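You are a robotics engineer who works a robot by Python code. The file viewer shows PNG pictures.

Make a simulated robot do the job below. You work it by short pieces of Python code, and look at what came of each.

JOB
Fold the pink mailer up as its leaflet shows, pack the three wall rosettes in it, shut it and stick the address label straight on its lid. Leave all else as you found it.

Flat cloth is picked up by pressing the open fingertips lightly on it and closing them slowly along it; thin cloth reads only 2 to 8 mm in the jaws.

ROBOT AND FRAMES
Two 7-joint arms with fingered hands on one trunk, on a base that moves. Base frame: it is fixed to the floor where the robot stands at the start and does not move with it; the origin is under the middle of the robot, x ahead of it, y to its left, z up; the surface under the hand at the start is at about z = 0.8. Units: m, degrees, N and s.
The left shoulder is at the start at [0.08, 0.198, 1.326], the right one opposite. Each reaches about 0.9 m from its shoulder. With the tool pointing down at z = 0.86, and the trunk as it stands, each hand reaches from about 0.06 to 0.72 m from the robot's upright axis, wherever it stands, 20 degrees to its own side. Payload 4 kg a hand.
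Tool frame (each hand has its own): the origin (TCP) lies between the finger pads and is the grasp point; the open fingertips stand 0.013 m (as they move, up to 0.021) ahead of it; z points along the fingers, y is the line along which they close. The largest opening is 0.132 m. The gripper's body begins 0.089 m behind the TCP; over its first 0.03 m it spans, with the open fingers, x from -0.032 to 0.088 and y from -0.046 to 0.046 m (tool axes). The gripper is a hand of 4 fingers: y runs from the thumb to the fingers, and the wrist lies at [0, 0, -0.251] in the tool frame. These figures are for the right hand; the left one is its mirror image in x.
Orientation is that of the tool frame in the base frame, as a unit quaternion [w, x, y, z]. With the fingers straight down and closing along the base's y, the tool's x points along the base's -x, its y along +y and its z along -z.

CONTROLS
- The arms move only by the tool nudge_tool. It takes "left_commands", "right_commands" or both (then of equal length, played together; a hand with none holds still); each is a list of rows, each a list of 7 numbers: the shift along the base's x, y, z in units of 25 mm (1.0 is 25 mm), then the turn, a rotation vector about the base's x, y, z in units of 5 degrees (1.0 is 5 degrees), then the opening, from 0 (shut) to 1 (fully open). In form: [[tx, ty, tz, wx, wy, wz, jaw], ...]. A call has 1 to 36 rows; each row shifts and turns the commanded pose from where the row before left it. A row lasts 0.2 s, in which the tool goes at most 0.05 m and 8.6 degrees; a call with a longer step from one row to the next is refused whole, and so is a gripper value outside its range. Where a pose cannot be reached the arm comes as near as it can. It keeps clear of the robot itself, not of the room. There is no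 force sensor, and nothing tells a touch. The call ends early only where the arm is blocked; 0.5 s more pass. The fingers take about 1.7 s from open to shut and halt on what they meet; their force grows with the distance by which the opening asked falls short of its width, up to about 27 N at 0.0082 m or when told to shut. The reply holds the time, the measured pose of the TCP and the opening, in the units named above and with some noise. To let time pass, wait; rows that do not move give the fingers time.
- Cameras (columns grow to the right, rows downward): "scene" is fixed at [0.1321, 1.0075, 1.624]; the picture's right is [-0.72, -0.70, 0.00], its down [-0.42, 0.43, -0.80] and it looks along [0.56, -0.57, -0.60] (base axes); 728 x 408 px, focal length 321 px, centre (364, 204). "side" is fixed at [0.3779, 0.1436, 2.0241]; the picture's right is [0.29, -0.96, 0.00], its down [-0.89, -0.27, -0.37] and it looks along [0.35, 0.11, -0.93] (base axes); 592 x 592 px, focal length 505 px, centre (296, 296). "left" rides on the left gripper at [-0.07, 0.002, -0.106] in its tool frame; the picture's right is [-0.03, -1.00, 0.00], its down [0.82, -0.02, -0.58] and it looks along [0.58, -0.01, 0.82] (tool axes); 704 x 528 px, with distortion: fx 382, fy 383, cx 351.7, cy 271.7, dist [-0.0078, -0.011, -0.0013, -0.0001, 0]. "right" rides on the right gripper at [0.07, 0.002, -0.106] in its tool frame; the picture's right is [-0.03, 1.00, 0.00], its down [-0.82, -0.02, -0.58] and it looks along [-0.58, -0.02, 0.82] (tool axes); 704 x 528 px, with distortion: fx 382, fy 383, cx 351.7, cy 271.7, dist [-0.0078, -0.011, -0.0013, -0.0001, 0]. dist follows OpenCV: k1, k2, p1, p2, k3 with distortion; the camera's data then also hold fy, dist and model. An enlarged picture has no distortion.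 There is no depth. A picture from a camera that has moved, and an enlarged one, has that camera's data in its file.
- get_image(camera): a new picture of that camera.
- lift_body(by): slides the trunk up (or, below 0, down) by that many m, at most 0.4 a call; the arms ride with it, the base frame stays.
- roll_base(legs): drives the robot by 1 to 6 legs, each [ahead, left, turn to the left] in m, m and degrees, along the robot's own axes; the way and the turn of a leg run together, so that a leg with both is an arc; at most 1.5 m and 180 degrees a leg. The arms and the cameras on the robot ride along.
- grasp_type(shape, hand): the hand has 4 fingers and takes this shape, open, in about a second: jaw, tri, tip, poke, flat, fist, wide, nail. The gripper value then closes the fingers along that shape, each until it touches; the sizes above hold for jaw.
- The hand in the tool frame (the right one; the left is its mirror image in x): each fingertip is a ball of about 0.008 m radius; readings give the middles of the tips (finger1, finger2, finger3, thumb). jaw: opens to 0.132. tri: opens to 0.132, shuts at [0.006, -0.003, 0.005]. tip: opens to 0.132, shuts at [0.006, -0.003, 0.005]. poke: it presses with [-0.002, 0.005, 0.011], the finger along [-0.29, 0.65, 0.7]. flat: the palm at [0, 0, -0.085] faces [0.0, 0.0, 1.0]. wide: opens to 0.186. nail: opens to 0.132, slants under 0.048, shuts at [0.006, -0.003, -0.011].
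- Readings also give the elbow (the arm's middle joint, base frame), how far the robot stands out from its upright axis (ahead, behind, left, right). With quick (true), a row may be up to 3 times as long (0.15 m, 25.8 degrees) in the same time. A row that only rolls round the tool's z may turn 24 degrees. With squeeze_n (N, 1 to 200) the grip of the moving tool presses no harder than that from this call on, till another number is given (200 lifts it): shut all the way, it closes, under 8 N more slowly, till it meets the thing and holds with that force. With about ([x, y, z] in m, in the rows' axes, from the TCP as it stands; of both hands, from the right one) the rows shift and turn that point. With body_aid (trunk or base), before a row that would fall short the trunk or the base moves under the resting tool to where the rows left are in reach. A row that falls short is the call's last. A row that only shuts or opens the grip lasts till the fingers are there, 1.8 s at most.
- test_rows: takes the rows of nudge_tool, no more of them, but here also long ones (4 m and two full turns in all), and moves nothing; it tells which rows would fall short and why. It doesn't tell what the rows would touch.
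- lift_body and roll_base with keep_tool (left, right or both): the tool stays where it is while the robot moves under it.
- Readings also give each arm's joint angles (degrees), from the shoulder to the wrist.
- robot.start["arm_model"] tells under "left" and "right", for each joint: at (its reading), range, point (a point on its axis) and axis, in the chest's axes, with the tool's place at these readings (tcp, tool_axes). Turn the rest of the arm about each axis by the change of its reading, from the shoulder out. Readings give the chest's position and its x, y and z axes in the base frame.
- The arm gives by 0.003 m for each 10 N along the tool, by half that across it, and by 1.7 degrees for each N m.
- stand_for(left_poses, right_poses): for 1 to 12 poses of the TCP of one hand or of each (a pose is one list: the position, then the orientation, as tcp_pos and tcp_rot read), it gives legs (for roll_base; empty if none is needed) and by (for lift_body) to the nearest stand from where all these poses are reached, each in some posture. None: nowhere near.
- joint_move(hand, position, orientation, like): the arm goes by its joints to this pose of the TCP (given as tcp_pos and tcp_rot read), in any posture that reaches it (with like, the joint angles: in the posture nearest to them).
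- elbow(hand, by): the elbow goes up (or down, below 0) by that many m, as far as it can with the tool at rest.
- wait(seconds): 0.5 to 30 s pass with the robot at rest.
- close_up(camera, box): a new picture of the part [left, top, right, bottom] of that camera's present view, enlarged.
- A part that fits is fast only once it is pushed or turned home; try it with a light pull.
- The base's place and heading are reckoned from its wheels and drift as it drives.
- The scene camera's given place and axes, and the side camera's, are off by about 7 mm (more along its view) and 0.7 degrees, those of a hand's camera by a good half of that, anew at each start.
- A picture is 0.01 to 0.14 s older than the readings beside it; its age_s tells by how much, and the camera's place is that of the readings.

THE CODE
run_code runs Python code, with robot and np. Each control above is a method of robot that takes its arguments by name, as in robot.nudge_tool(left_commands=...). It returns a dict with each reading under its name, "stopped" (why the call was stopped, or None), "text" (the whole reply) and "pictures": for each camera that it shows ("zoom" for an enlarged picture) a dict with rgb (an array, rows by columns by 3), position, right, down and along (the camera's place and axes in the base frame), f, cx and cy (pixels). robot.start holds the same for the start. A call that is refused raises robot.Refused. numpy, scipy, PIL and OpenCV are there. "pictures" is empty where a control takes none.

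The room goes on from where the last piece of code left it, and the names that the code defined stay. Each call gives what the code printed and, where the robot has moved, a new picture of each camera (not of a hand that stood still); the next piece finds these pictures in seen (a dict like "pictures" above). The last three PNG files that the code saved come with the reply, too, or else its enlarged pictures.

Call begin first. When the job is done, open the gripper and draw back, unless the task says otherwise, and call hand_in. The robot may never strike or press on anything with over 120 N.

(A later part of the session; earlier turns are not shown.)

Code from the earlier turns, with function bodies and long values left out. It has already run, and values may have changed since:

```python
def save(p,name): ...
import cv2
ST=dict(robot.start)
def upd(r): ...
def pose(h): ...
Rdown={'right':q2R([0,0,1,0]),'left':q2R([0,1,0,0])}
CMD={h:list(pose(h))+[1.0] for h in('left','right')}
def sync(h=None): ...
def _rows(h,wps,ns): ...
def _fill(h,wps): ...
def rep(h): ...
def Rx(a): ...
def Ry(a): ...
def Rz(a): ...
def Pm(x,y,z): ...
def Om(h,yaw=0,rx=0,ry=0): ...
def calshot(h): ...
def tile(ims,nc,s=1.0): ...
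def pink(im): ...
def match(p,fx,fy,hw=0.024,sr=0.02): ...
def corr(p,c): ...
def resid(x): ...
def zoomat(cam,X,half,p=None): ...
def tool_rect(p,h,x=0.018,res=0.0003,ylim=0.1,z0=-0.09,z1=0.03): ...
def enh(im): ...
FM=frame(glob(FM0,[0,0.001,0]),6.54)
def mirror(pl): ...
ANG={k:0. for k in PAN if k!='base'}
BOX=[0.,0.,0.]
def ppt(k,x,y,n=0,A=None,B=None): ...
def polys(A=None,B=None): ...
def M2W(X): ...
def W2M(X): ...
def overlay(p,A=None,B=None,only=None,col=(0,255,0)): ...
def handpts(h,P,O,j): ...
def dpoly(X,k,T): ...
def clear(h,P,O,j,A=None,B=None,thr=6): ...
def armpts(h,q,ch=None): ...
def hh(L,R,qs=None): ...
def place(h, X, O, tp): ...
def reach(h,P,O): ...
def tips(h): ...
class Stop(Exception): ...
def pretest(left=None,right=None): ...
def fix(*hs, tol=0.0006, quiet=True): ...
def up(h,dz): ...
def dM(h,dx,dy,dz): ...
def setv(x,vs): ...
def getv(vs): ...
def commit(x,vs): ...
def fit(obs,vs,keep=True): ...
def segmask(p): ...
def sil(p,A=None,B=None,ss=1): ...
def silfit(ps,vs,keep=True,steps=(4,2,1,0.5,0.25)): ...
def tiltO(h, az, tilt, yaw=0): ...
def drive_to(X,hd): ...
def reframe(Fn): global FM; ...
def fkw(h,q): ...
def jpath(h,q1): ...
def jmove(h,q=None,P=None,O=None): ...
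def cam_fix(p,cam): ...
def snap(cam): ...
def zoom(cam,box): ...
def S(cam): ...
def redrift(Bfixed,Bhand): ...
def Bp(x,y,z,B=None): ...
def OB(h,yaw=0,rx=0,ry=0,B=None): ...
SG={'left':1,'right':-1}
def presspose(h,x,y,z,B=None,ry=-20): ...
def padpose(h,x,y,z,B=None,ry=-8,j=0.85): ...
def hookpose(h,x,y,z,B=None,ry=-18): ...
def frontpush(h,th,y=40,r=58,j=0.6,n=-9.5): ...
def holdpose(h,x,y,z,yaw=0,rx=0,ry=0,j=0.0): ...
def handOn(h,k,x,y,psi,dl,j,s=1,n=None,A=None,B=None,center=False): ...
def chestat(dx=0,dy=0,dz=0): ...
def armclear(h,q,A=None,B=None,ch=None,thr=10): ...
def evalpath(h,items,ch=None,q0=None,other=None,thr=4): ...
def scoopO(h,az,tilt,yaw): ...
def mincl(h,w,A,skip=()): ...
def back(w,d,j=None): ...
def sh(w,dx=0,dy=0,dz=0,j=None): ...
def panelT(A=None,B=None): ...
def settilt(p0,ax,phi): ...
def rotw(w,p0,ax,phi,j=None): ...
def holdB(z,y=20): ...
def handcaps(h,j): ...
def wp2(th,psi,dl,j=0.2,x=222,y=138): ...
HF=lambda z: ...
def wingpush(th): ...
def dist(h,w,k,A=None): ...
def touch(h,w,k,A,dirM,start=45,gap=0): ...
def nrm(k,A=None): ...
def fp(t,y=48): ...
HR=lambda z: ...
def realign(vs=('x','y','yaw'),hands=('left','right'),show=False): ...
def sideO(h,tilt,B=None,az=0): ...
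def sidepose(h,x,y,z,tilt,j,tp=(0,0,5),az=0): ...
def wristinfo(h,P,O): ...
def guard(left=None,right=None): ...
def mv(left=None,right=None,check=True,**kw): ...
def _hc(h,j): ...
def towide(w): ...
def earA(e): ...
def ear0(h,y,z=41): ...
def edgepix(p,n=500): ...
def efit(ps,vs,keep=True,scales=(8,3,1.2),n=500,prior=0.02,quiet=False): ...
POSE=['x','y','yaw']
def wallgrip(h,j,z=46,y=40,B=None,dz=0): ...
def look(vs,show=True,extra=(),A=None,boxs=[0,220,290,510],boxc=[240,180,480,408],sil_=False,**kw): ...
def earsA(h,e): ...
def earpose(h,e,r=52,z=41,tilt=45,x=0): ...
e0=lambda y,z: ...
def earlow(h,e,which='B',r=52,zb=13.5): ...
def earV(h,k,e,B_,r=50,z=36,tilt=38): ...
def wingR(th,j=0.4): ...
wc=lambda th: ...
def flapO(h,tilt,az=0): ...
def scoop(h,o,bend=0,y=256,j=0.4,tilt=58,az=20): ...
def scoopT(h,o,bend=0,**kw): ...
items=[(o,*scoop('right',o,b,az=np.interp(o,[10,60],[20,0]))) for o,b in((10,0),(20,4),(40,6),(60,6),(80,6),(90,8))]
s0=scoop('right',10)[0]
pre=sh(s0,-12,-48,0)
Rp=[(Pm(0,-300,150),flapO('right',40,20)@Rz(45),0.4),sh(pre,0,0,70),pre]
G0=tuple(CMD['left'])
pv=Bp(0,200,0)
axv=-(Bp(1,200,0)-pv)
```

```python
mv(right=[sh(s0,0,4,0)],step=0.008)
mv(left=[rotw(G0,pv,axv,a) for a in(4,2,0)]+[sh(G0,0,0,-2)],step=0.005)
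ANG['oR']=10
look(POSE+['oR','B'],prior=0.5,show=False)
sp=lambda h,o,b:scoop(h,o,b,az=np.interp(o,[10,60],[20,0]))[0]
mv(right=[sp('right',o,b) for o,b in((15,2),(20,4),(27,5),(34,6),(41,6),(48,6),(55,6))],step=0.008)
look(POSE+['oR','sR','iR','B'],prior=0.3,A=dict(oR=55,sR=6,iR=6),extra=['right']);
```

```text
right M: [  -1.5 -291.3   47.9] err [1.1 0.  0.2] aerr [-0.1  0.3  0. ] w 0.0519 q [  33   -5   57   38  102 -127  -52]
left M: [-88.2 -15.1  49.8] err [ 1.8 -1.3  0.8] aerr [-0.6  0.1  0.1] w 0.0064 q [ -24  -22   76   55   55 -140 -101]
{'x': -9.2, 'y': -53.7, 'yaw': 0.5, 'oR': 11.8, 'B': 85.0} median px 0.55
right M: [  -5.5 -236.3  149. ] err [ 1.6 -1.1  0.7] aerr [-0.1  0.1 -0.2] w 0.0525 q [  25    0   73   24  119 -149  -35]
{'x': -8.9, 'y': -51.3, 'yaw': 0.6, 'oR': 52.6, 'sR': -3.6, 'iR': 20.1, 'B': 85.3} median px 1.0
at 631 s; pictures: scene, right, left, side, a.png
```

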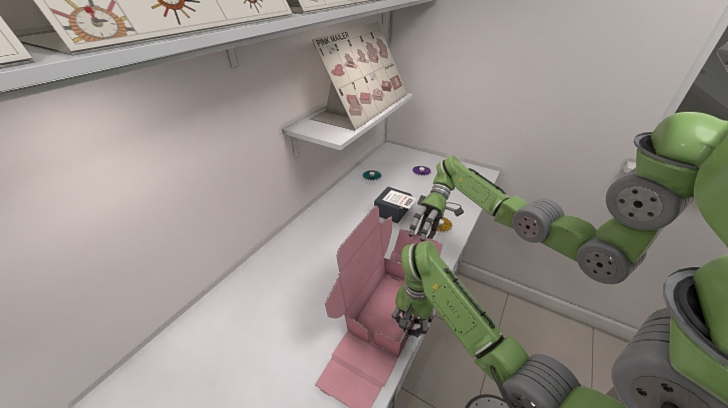

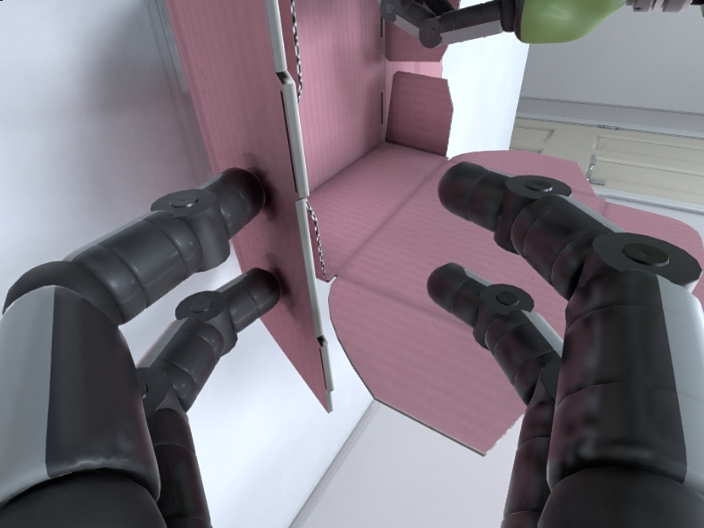

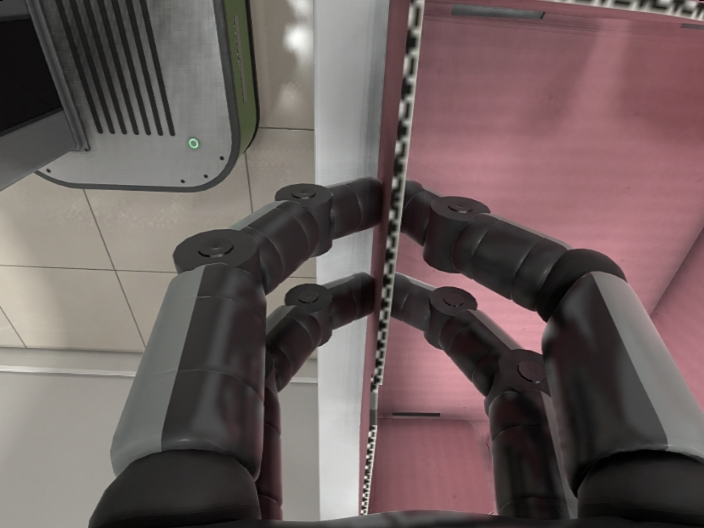

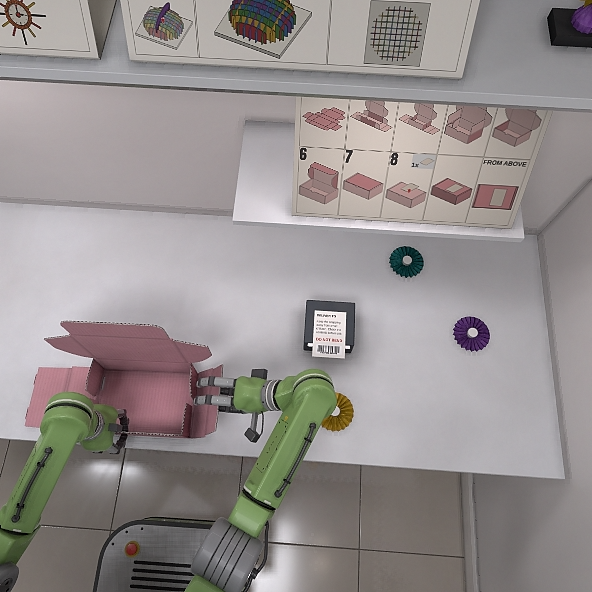

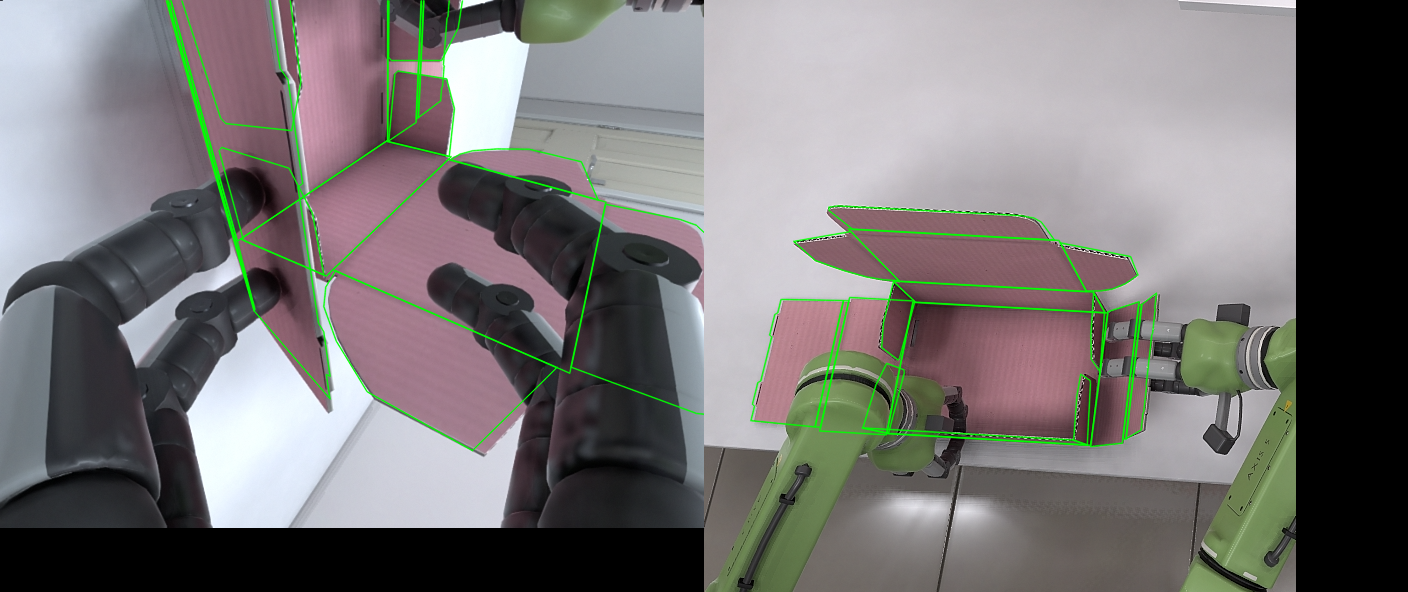

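```python
def hh_(h,w,o): return hh(w,o) if h=='left' else hh(o,w)
print([hh_('right',sp('right',90,b),(*pose('left'),0)) for b in(10,20,25)])
mv(right=[sp('right',o,b) for o,b in((60,8),(67,8),(74,8),(81,8),(88,9),(90,14),(90,20))],step=0.008)
look(POSE+['oR','sR','iR','B'],prior=0.3,A=dict(oR=90,sR=20,iR=20),extra=['right']); 
save(zoomat('scene',M2W(Bp(0,-110,70))[0],45),'b.png')
```

```text
[(71.1, 'blk', 'tip++'), (57.7, 'blk', 'tip++'), (52.6, 'blk', 'tip++')]
right M: [  -7.8 -127.3  164.5] err [ 0.4 -1.6  0.3] aerr [-0.2  0.2 -0.1] w 0.0531 q [  12   -9   76   35  110 -135  -35]
{'x': -9.4, 'y': -52.7, 'yaw': 1.1, 'oR': 105.4, 'sR': 72.9, 'iR': -65.3, 'B': 85.0} median px 0.91
at 635 s; pictures: scene, right, side, a.png, b.png
```

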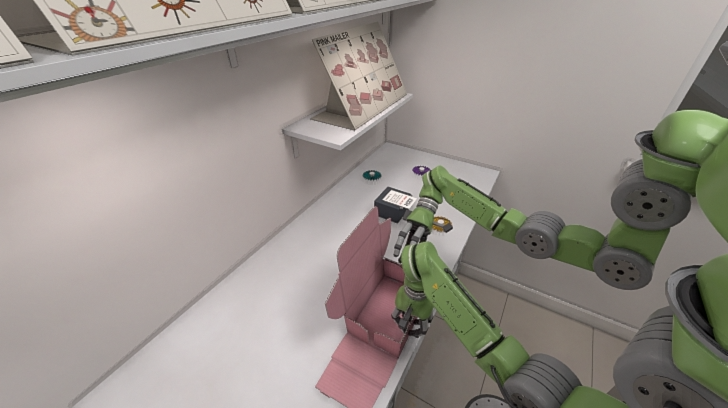

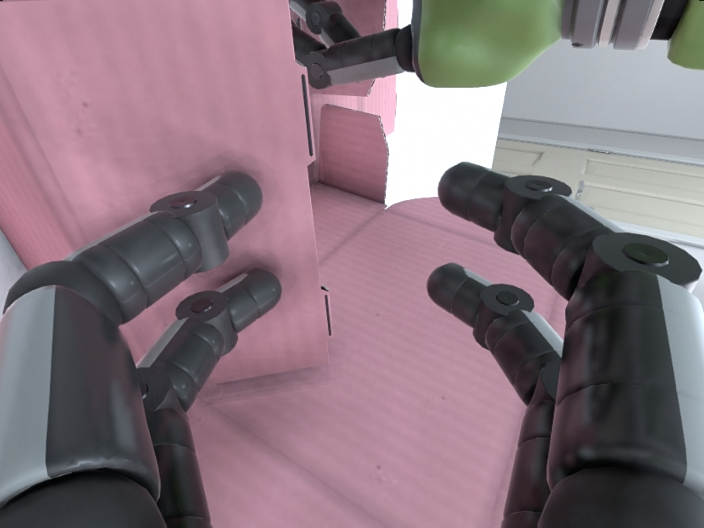

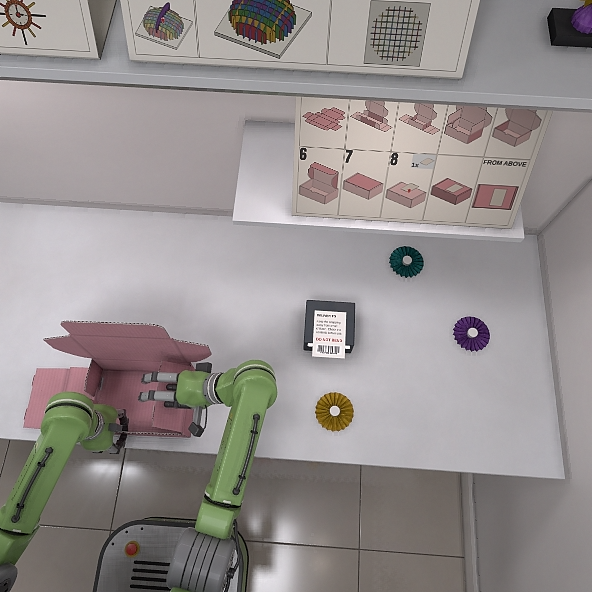

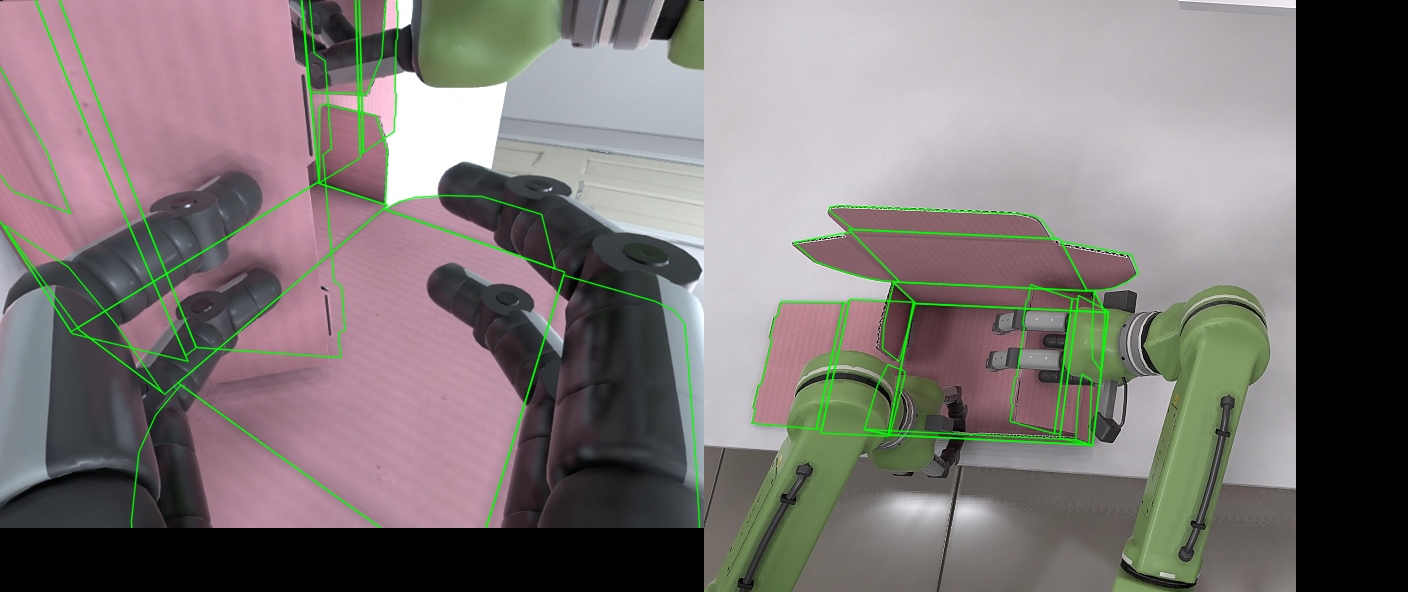

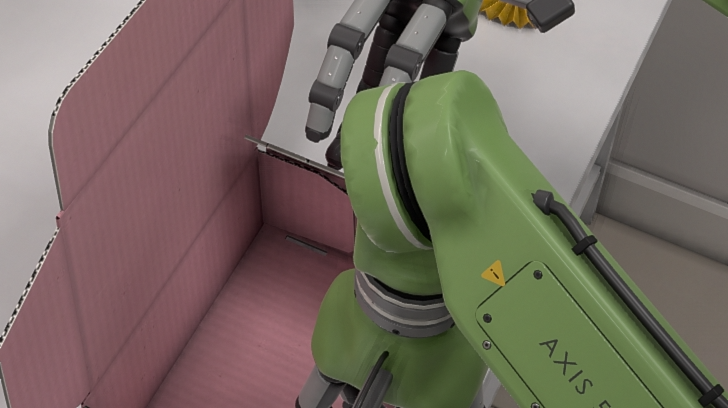

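```python
mv(right=[sp('right',o,b) for o,b in((90,10),(80,8),(68,8),(56,8),(48,6))],step=0.01)
w=sh(tuple(CMD['right']),0,-45,-10); mv(right=[w],step=0.012)
ANG.update(oR=58,sR=8,iR=8)
look(POSE+['oR','iR','B'],prior=0.3,extra=['right']);
```

```text
right M: [  -2.6 -247.9  139.9] err [ 1.9 -0.2  1.9] aerr [0.1 0.4 0. ] w 0.053 q [  26    0   70   25  116 -146  -38]
right M: [  -3.5 -294.   130.3] err [ 1.  -1.3  2.3] aerr [0.1 0.4 0. ] w 0.053 q [  31    7   66   19  118 -151  -41]
{'x': -8.8, 'y': -53.7, 'yaw': 0.6, 'oR': 58.5, 'iR': 0.5, 'B': 85.0} median px 0.67
at 640 s; pictures: scene, right, side, a.png
```

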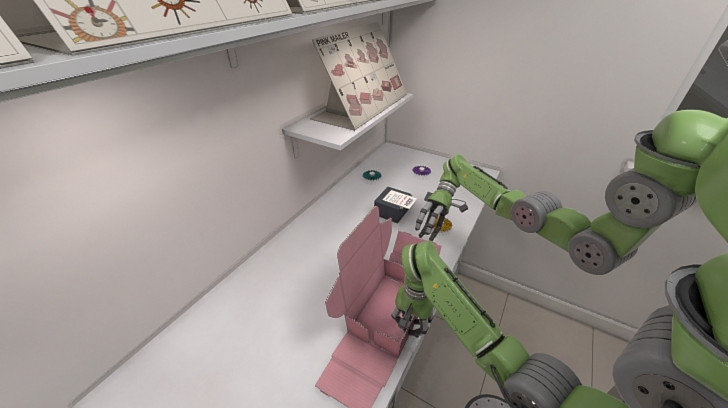

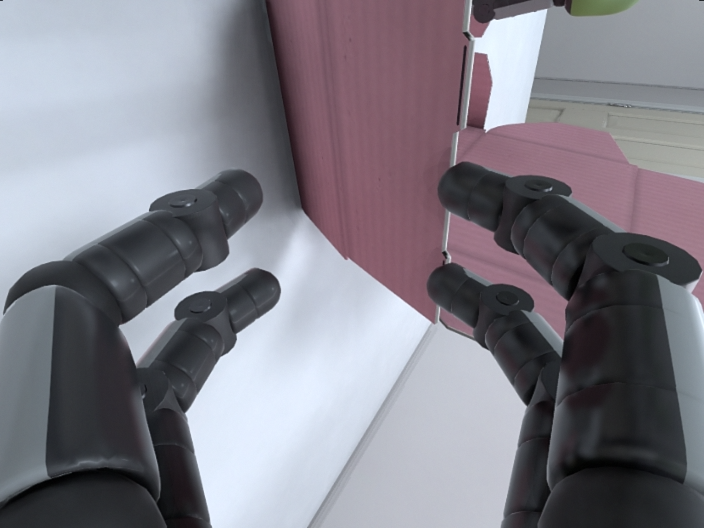

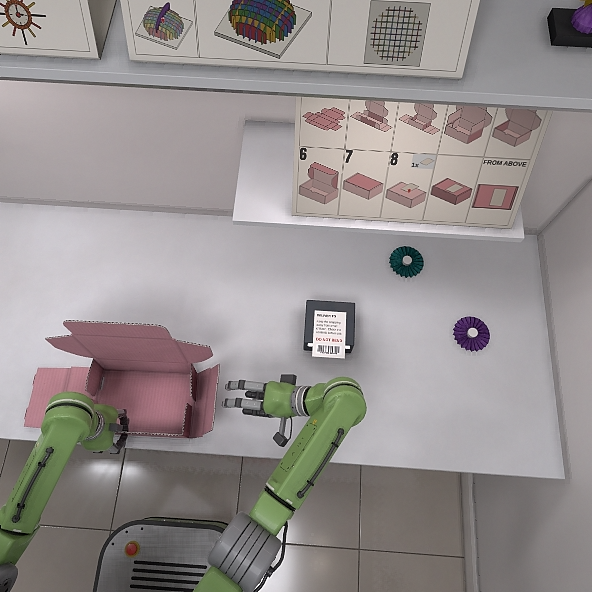

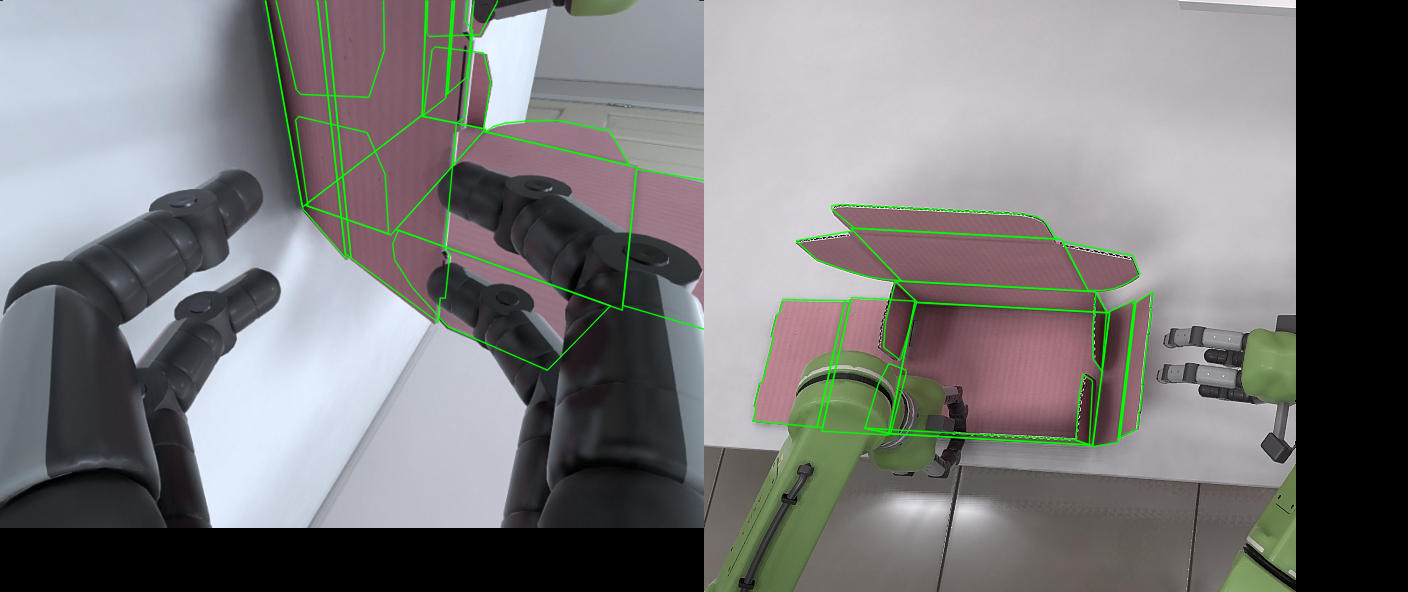

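```python
def rollA(h,o,phi):
    K=h[0].upper(); s=min(phi*0.55,92); return {'o'+K:o,'s'+K:s,'i'+K:phi-s}
def rollpose(h,o,phi,x=0,gapO=0.5):
    K=h[0].upper(); A=rollA(h,o,phi); r=np.interp(phi,[90,180],[52,57])
    I=ppt('i'+K,x,(202+r)*SG[h],-9.5,A); Il=Rz(-BOX[2])@(I-[BOX[0],BOX[1],0]); yi,zi=abs(Il[1]),Il[2]
    zo=np.interp(phi,[60,90,120,150,180],[48,46,40,27,22]); yo=127.5+gapO
    t2=np.degrees(np.arctan2(zi-zo,yo-yi)); j2=(np.hypot(zi-zo,yo-yi)-16)/132
    b=np.clip((phi-35)/25,0,1); tilt=(1-b)*58+b*t2; j=(1-b)*0.55+b*j2
    O=flapO(h,tilt); return (place(h,I,O,(0,8+66*j,5)),O,max(j,0.0)),A,tilt
seq=[(52,8),(62,10),(75,16),(90,20),(90,35),(90,48),(90,60),(90,75),(90,90),(90,105),(90,120),(90,135),(90,150),(90,165),(90,178)]
it=[]
for o,f in seq:
    w,A,t=rollpose('right',o,f); it.append(((o,f,round(t),round(w[2],2)),w,A))
evalpath('right',it,thr=4,other=(*pose('left'),0));
```

```text
(52, 8, 58, np.float64(0.55)) [29, 14, 50, 22, 112, -147, -51] ok {'iR': ('tip-+', -0.0)}  (203.8, 'blk', 'tip++')
(62, 10, 58, np.float64(0.55)) [27, 9, 56, 23, 113, -147, -48] ok {'iR': ('tip++', -0.0)}  (179.9, 'blk', 'tip++')
(75, 16, 58, np.float64(0.55)) [24, 3, 61, 27, 113, -144, -45] ok {'iR': ('tip++', 0.0)}  (145.1, 'blk', 'tip++')
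(90, 20, 58, np.float64(0.55)) [19, -1, 63, 32, 110, -139, -45] ok {'iR': ('tip++', 0.0)}  (109.9, 'blk', 'tip++')
(90, 35, 58, np.float64(0.55)) [17, -2, 62, 33, 109, -136, -46] ok {'iR': ('tip++', -0.0)}  (99.9, 'blk', 'tip++')
(90, 48, 59, np.float64(0.56)) [16, -2, 61, 34, 108, -134, -47] ok {'eBR': ('tip--', 0.3), 'oR': ('tip--', 1.4), 'iR': ('tip++', -0.0)}  (91.1, 'prox+-', 'tip++')
(90, 60, 53, np.float64(0.55)) [14, -5, 63, 38, 101, -132, -45] ok {'eBR': ('tip--', -0.5), 'oR': ('tip--', 0.5), 'iR': ('tip++', 0.0)}  (82.5, 'prox+-', 'tip++')
(90, 75, 44, np.float64(0.53)) [10, -7, 65, 42, 92, -132, -43] ok {'eBR': ('tip--', -0.5), 'oR': ('tip+-', 0.5), 'iR': ('tip++', -0.0)}  (74.2, 'prox+-', 'tip++')
(90, 90, 35, np.float64(0.5)) [6, -8, 66, 45, 84, -131, -40] ok {'eBR': ('tip--', -0.5), 'oR': ('tip--', 0.5), 'iR': ('tip++', 0.0)}  (69.0, 'prox+-', 'tip++')
(90, 105, 27, np.float64(0.46)) [2, -8, 66, 47, 75, -131, -37] ok {'eBR': ('tip--', -0.5), 'oR': ('tip+-', 0.5), 'iR': ('tip++', 0.0)}  (67.8, 'prox+-', 'tip++')
(90, 120, 19, np.float64(0.42)) [-2, -8, 66, 48, 67, -132, -35] ok {'eBR': ('tip--', -0.5), 'oR': ('tip--', 0.5), 'iR': ('tip-+', 0.0)}  (65.6, 'prox+-', 'mid++')
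(90, 135, 14, np.float64(0.36)) [-5, -7, 64, 48, 62, -131, -34] ok {'eBR': ('tip--', -0.5), 'oR': ('tip--', 0.5), 'iR': ('tip++', 0.0)}  (66.3, 'prox+-', 'prox++')
(90, 150, 10, np.float64(0.28)) [-6, -7, 63, 49, 58, -131, -34] ok {'eBR': ('tip--', -0.4), 'oR': ('tip--', 0.5), 'iR': ('tip++', 0.0)}  (68.4, 'prox+-', 'prox++')
(90, 165, 3, np.float64(0.18)) [-9, -6, 62, 49, 51, -131, -32] ok {'eBR': ('tip--', -0.4), 'oR': ('tip--', 0.5), 'iR': ('tip++', -0.0)}  (73.2, 'prox+-', 'prox++')
(90, 178, -1, np.float64(0.09)) [-11, -5, 61, 49, 47, -132, -31] ok {'eFR': ('tip++', 0.7), 'eBR': ('tip--', -0.4), 'oR': ('tip--', 0.5), 'iR': ('tip++', -0.0)}  (81.2, 'prox+-', 'prox++')
at 640 s; pictures: none, as the robot has not moved
```

```python
RP=lambda o,f,**k:rollpose('right',o,f,**k)[0]
w0=RP(50,8)
mv(right=[sh(w0,0,-25,0),w0],step=0.012,jstep=0.1)
mv(right=[RP(o,f) for o,f in seq[1:8]],step=0.007,jstep=0.1)
ANG.update(rollA('right',90,75)); ANG['eBR']=90
look(POSE+['B','F'],prior=0.5,extra=['right','left'],show=False)
tile([zoomat('side',M2W(Bp(0,-80,70))[0],50)['rgb'],zoomat('scene',M2W(Bp(0,-80,70))[0],40)['rgb']],2).save('a.png')
```

```text
right M: [  -4.9 -288.9   72.4] err [ 1.3 -0.4  2.3] aerr [-0.1 -0.1 -0.1] w 0.072 q [  30   14   50   21  112 -148  -51]
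right M: [  -8.1 -155.7   81.3] err [-0.4 -1.6  1. ] aerr [ 0.   0.1 -0. ] w 0.0679 q [  10   -7   66   41   93 -132  -42]
{'x': -8.1, 'y': -52.6, 'yaw': 1.6, 'B': 85.1, 'F': 89.3} median px 0.77
at 648 s; pictures: scene, right, side, a.png
```

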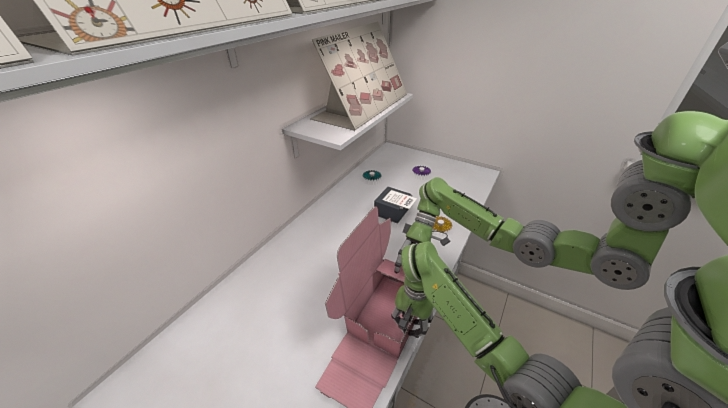

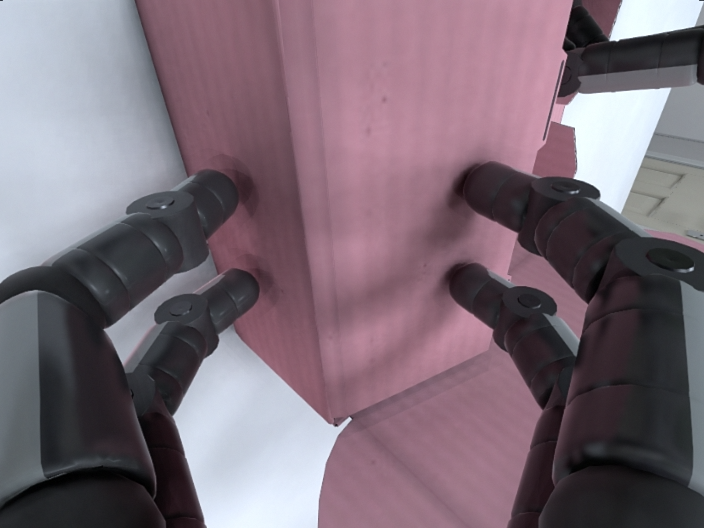

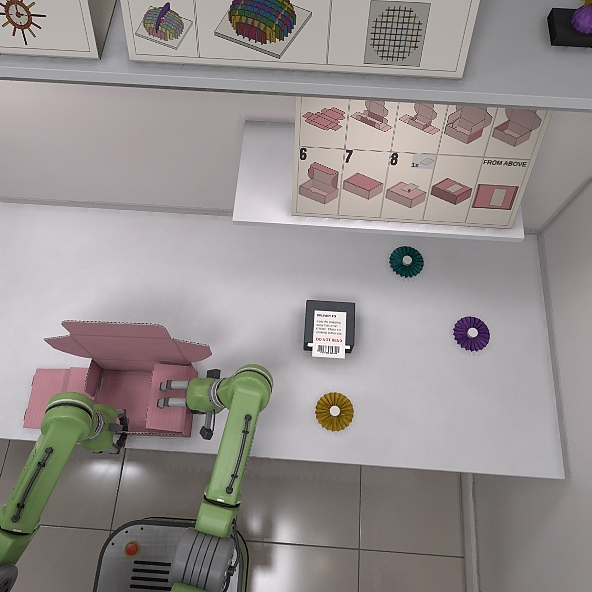

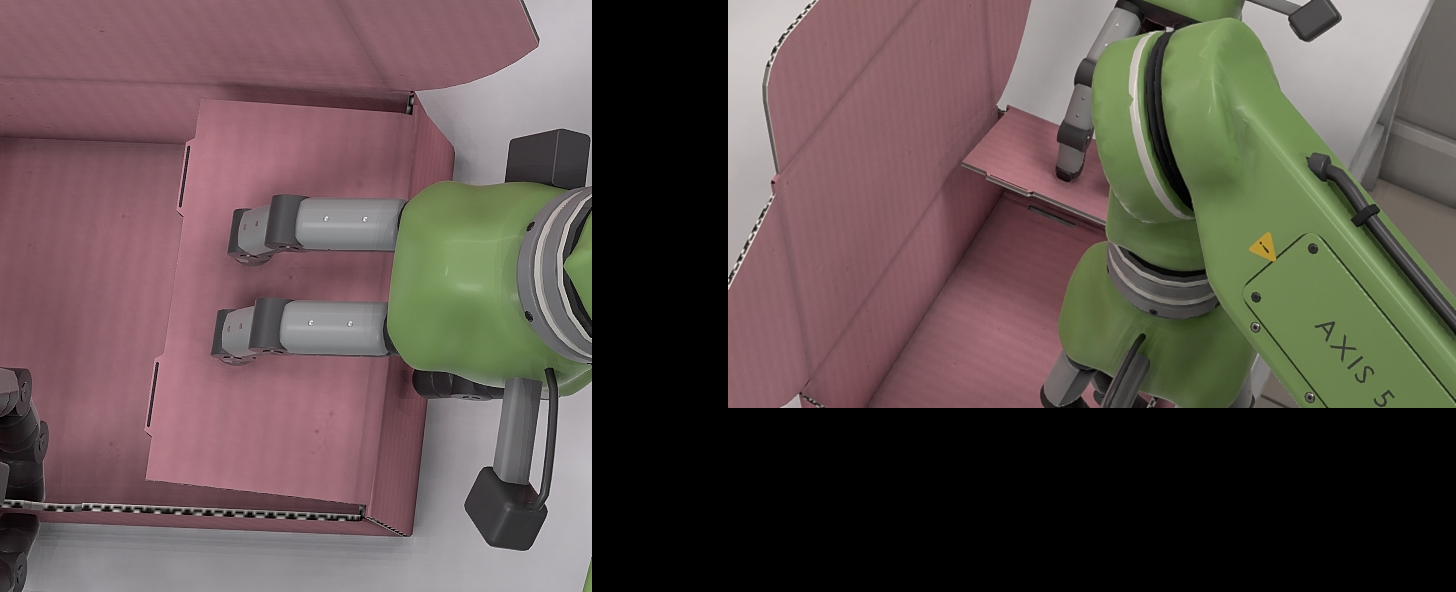

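```python
BOX[:]=[-8.3,-52.8,1.2]
mv(right=[RP(90,f) for f in(82,90,98,106,114,122,130,140,150)],step=0.005,jstep=0.1)
ANG.update(rollA('right',90,150))
tile([zoomat('side',M2W(Bp(0,-80,70))[0],50)['rgb'],zoomat('scene',M2W(Bp(0,-80,50))[0],40)['rgb']],2).save('a.png')
print(tips('right')-[BOX[0],BOX[1],0])
```

```text
right M: [  -4.8 -156.2   39.8] err [ 1.3 -0.7  3.1] aerr [-0.4  0.2 -0.3] w 0.0372 q [  -6   -7   64   48   58 -132  -34]
[[ -14.9249  -80.0041   39.4215]
 [  20.972   -79.4628   39.5722]
 [  22.0048 -125.8418   31.4218]
 [ -14.8754 -127.2903   31.7296]]
at 651 s; pictures: scene, right, side, a.png
```

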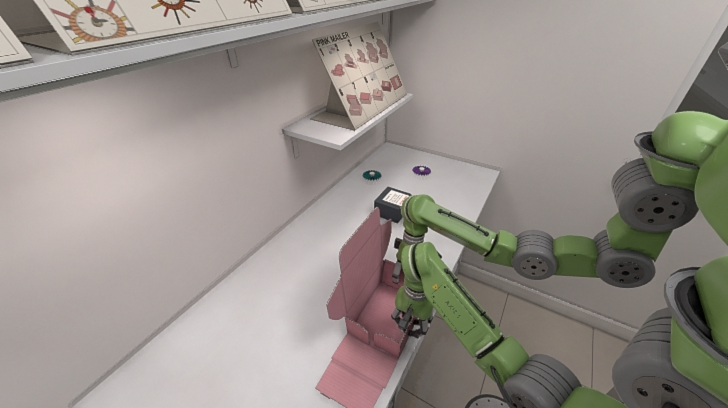

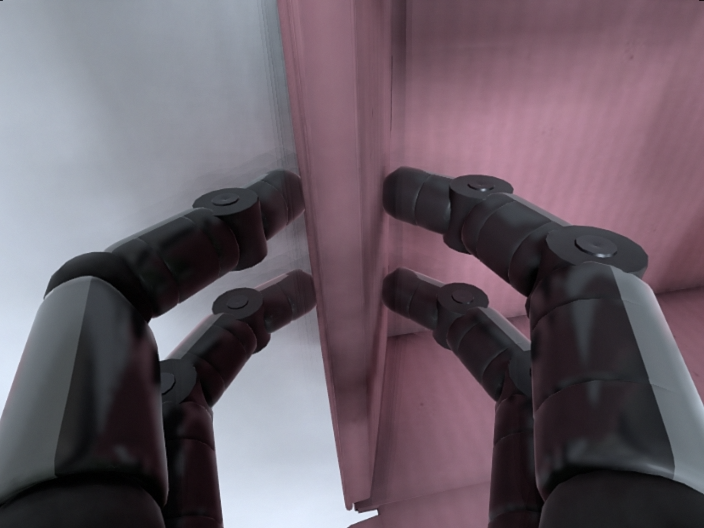

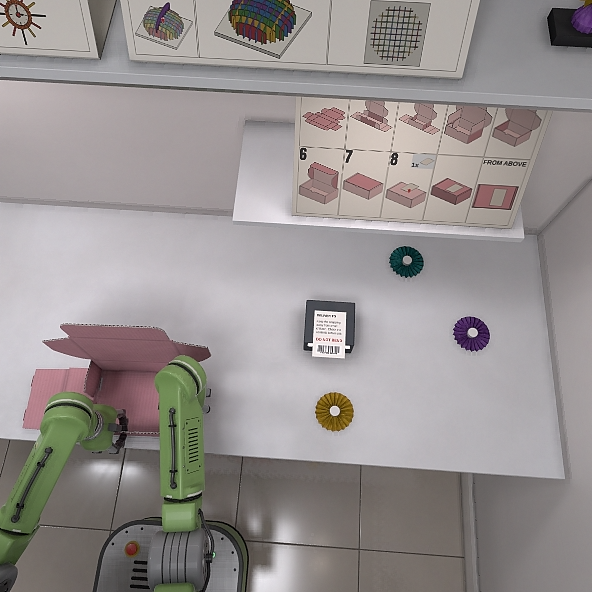

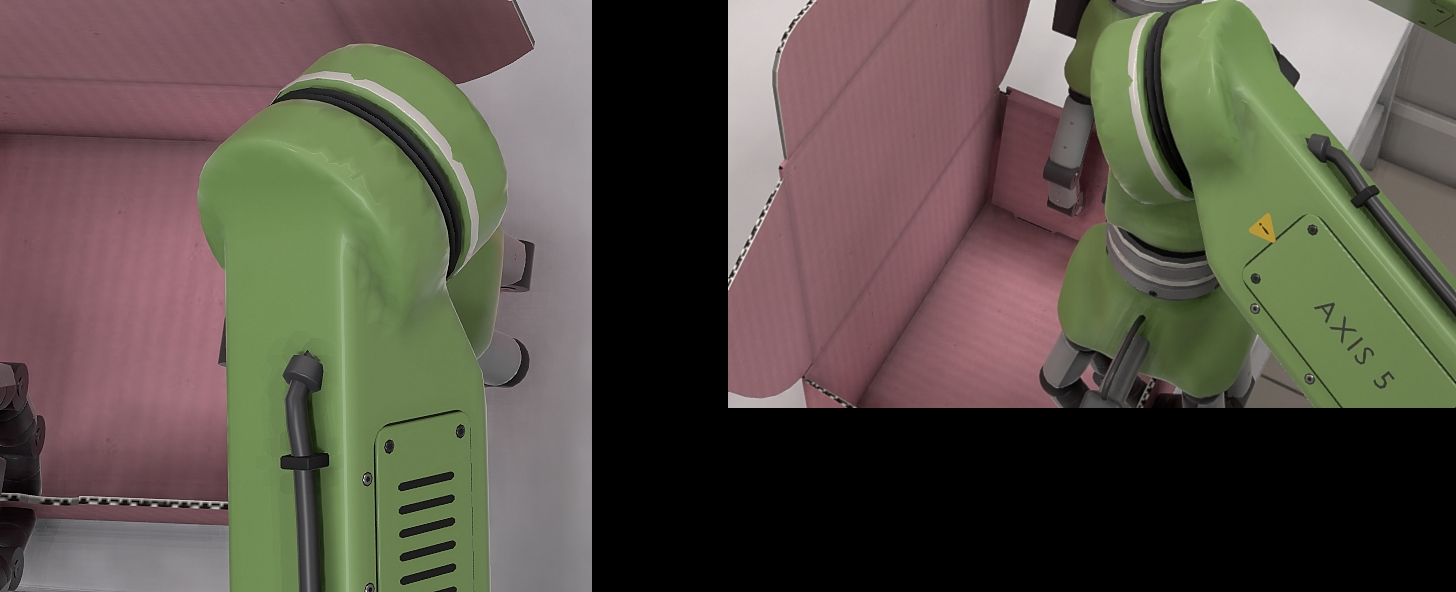

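```python
mv(right=[RP(90,f) for f in(158,165,172,179)],step=0.004,jstep=0.1); upd(robot.wait(seconds=0.5)); print(tips('right')-[BOX[0],BOX[1],0],ST['right_grip_width'])
a=zoomat('scene',M2W(Bp(30,-100,25))[0],34)['rgb']
mv(right=[(None,None,0.0)],jstep=1); upd(robot.wait(seconds=1)); print(tips('right')-[BOX[0],BOX[1],0],ST['right_grip_width'])
b=zoomat('scene',M2W(Bp(30,-100,25))[0],34)['rgb']; tile([a,b],2).save('a.png')
save(zoomat('left',M2W(Bp(-20,-110,20))[0],70),'b.png')
```

```text
right M: [  -6.1 -167.4   31.2] err [-0.2 -0.2  4.2] aerr [-0.   0.2 -0.4] w 0.0193 q [ -11   -5   63   48   48 -133  -31]
[[ -15.5674 -105.942    31.3429]
 [  20.0481 -106.8629   31.234 ]
 [  20.0866 -125.091    29.3839]
 [ -16.7946 -126.6858   29.6317]] 0.0193
right M: [  -6.1 -167.4   31.2] err [-0.2 -0.2  4.2] aerr [-0.   0.2 -0.4] w 0.0193 q [ -11   -5   63   48   48 -133  -31]
[[ -15.5771 -107.2705   30.9598]
 [  20.4093 -106.0892   30.6207]
 [  20.1627 -125.2102   29.5839]
 [ -16.7185 -126.805    29.8317]] 0.0193
at 655 s; pictures: scene, right, side, a.png, b.png
```

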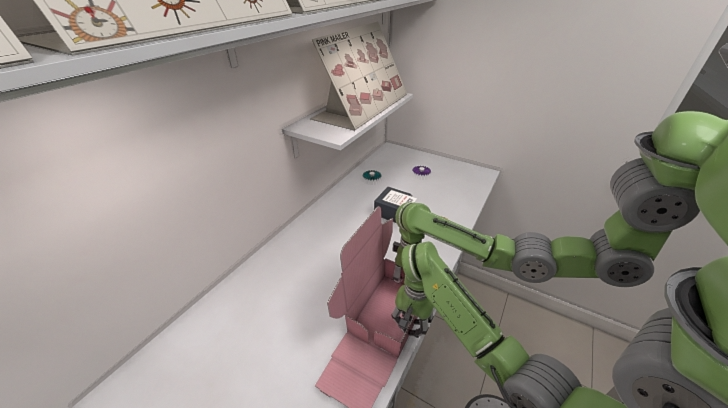

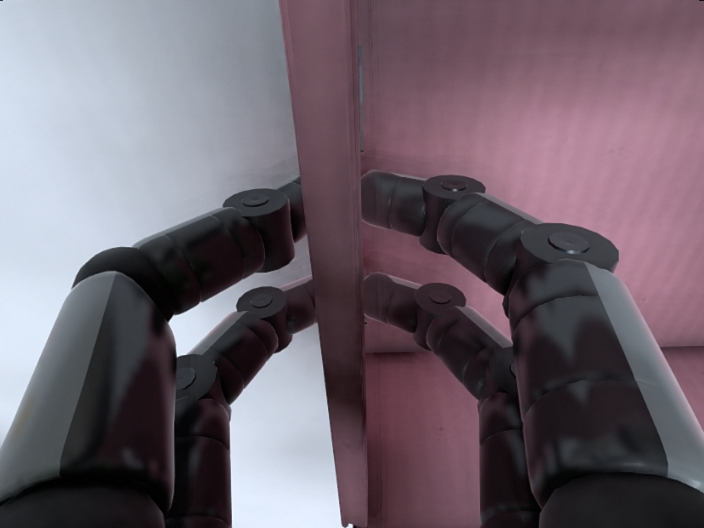

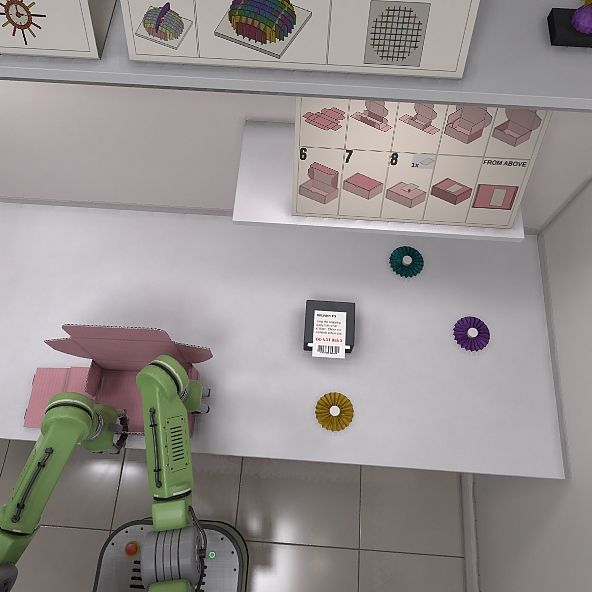

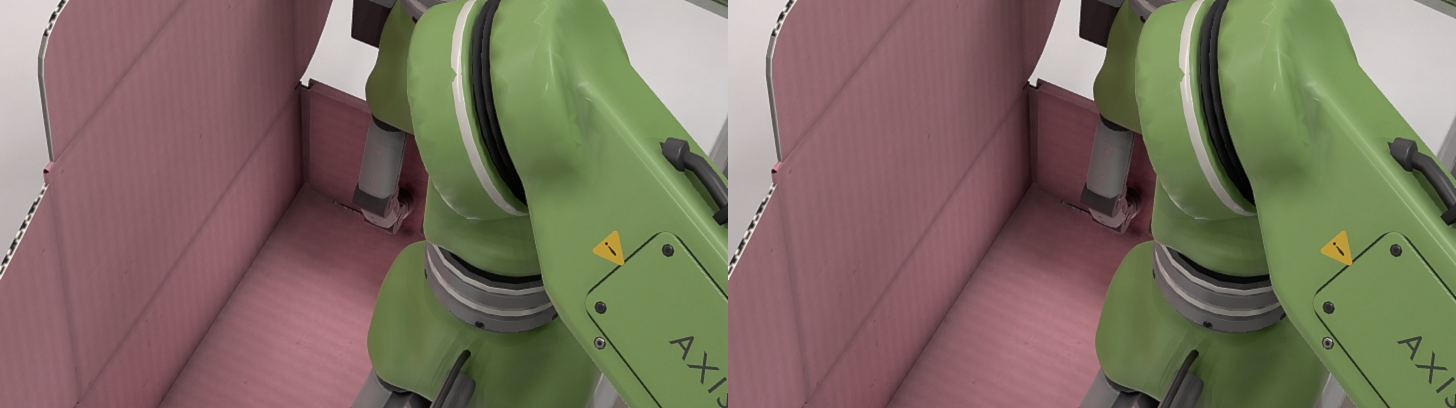

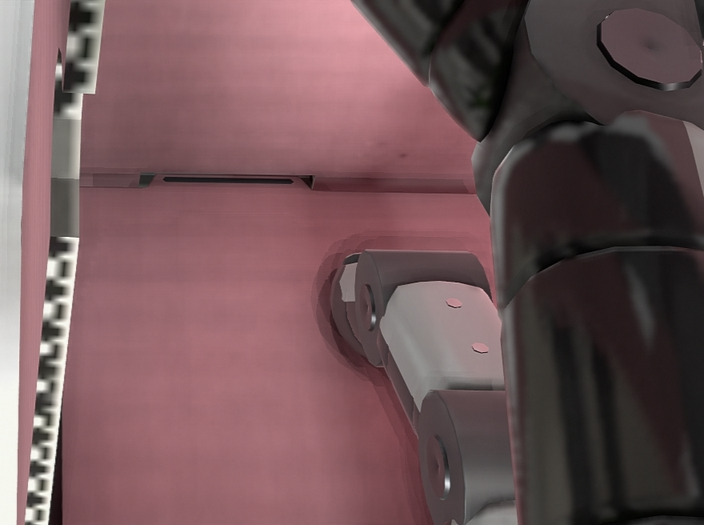

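```python
def sharp(im,s=2.0):
    g=np.asarray(im).astype(np.float32); b=cv2.GaussianBlur(g,(0,0),12); return np.clip((b+(g-b)*s)*1.15,0,255).astype(np.uint8)
a=zoomat('left',M2W(Bp(-40,-110,5))[0],30); b=zoom('right',[290,20,440,170]); c=zoomat('scene',M2W(Bp(60,-112,60))[0],17); d=zoomat('side',M2W(Bp(-60,-112,60))[0],25)
tile([sharp(x['rgb']) for x in(a,b,c,d)],2).save('a.png')
```

```text
at 655 s; pictures: a.png
```

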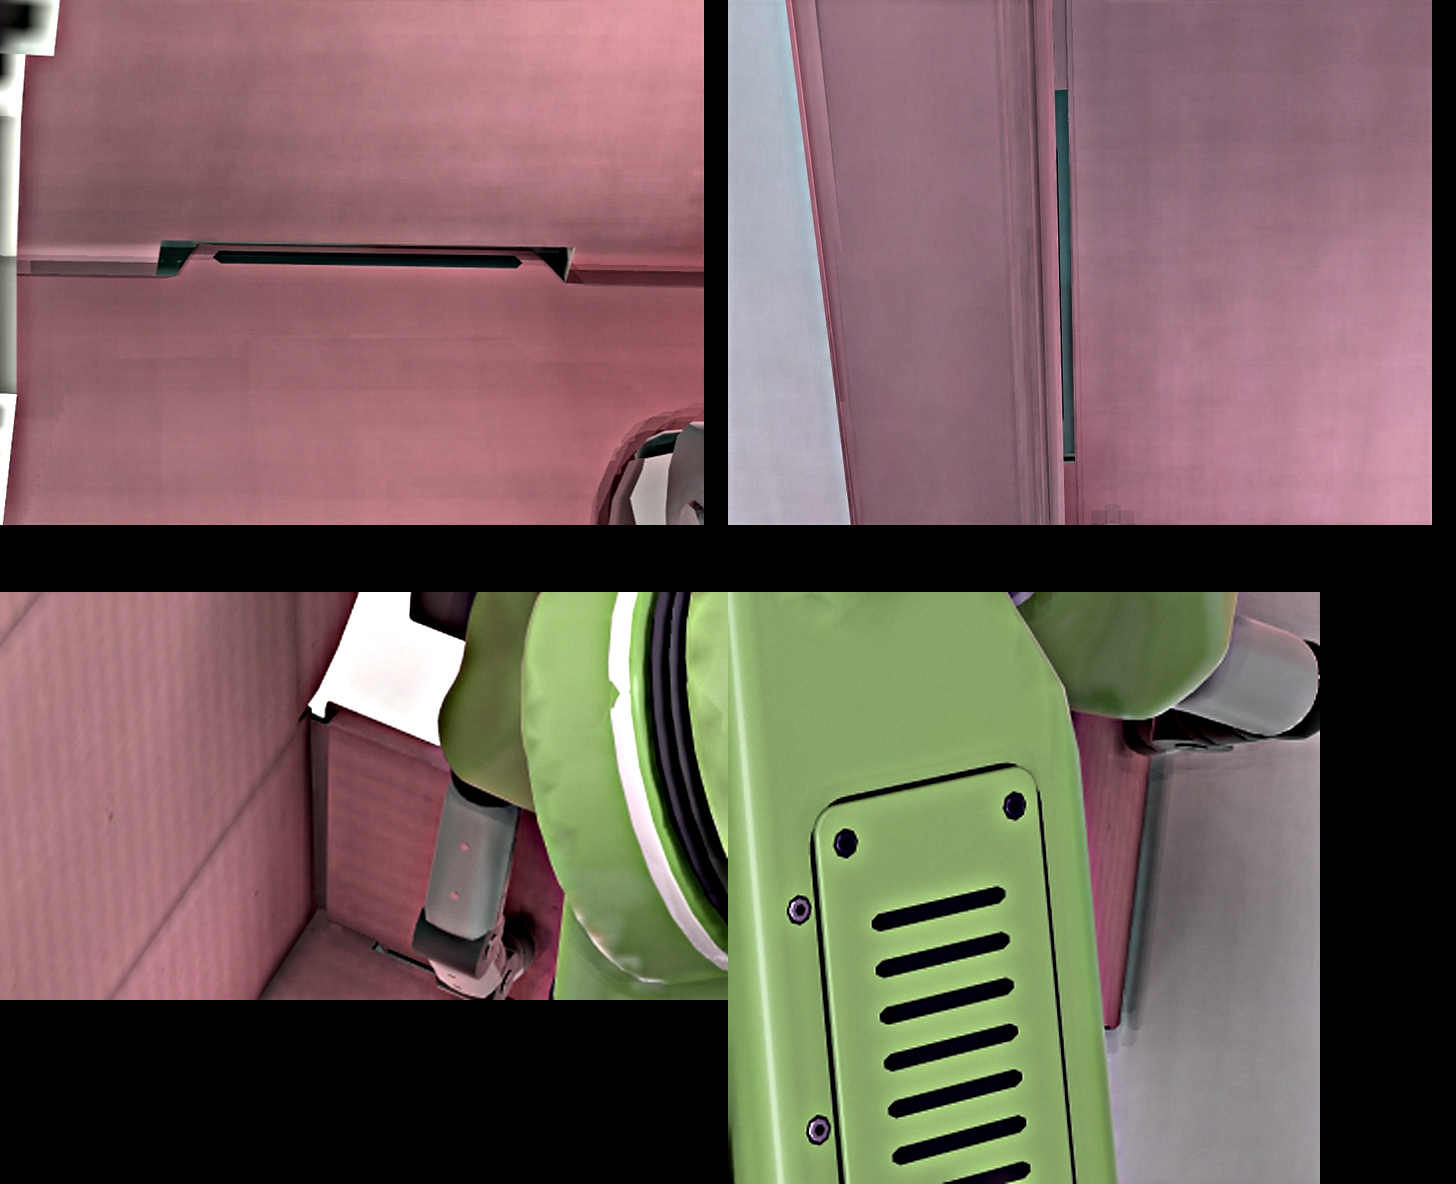

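```python
mv(right=[(None,None,0.22)],jstep=0.06); upd(robot.wait(seconds=1.5))
a=zoomat('left',M2W(Bp(-40,-110,5))[0],30); c=zoomat('scene',M2W(Bp(40,-112,40))[0],22)
tile([sharp(x['rgb'],1.5) for x in(a,c)],2).save('a.png')
```

```text
right M: [  -5.  -168.8   29.4] err [ 0.9 -1.6  2.4] aerr [-0.1  0.3 -0.4] w 0.0261 q [ -11   -5   62   48   48 -133  -31]
at 658 s; pictures: scene, right, side, a.png
```

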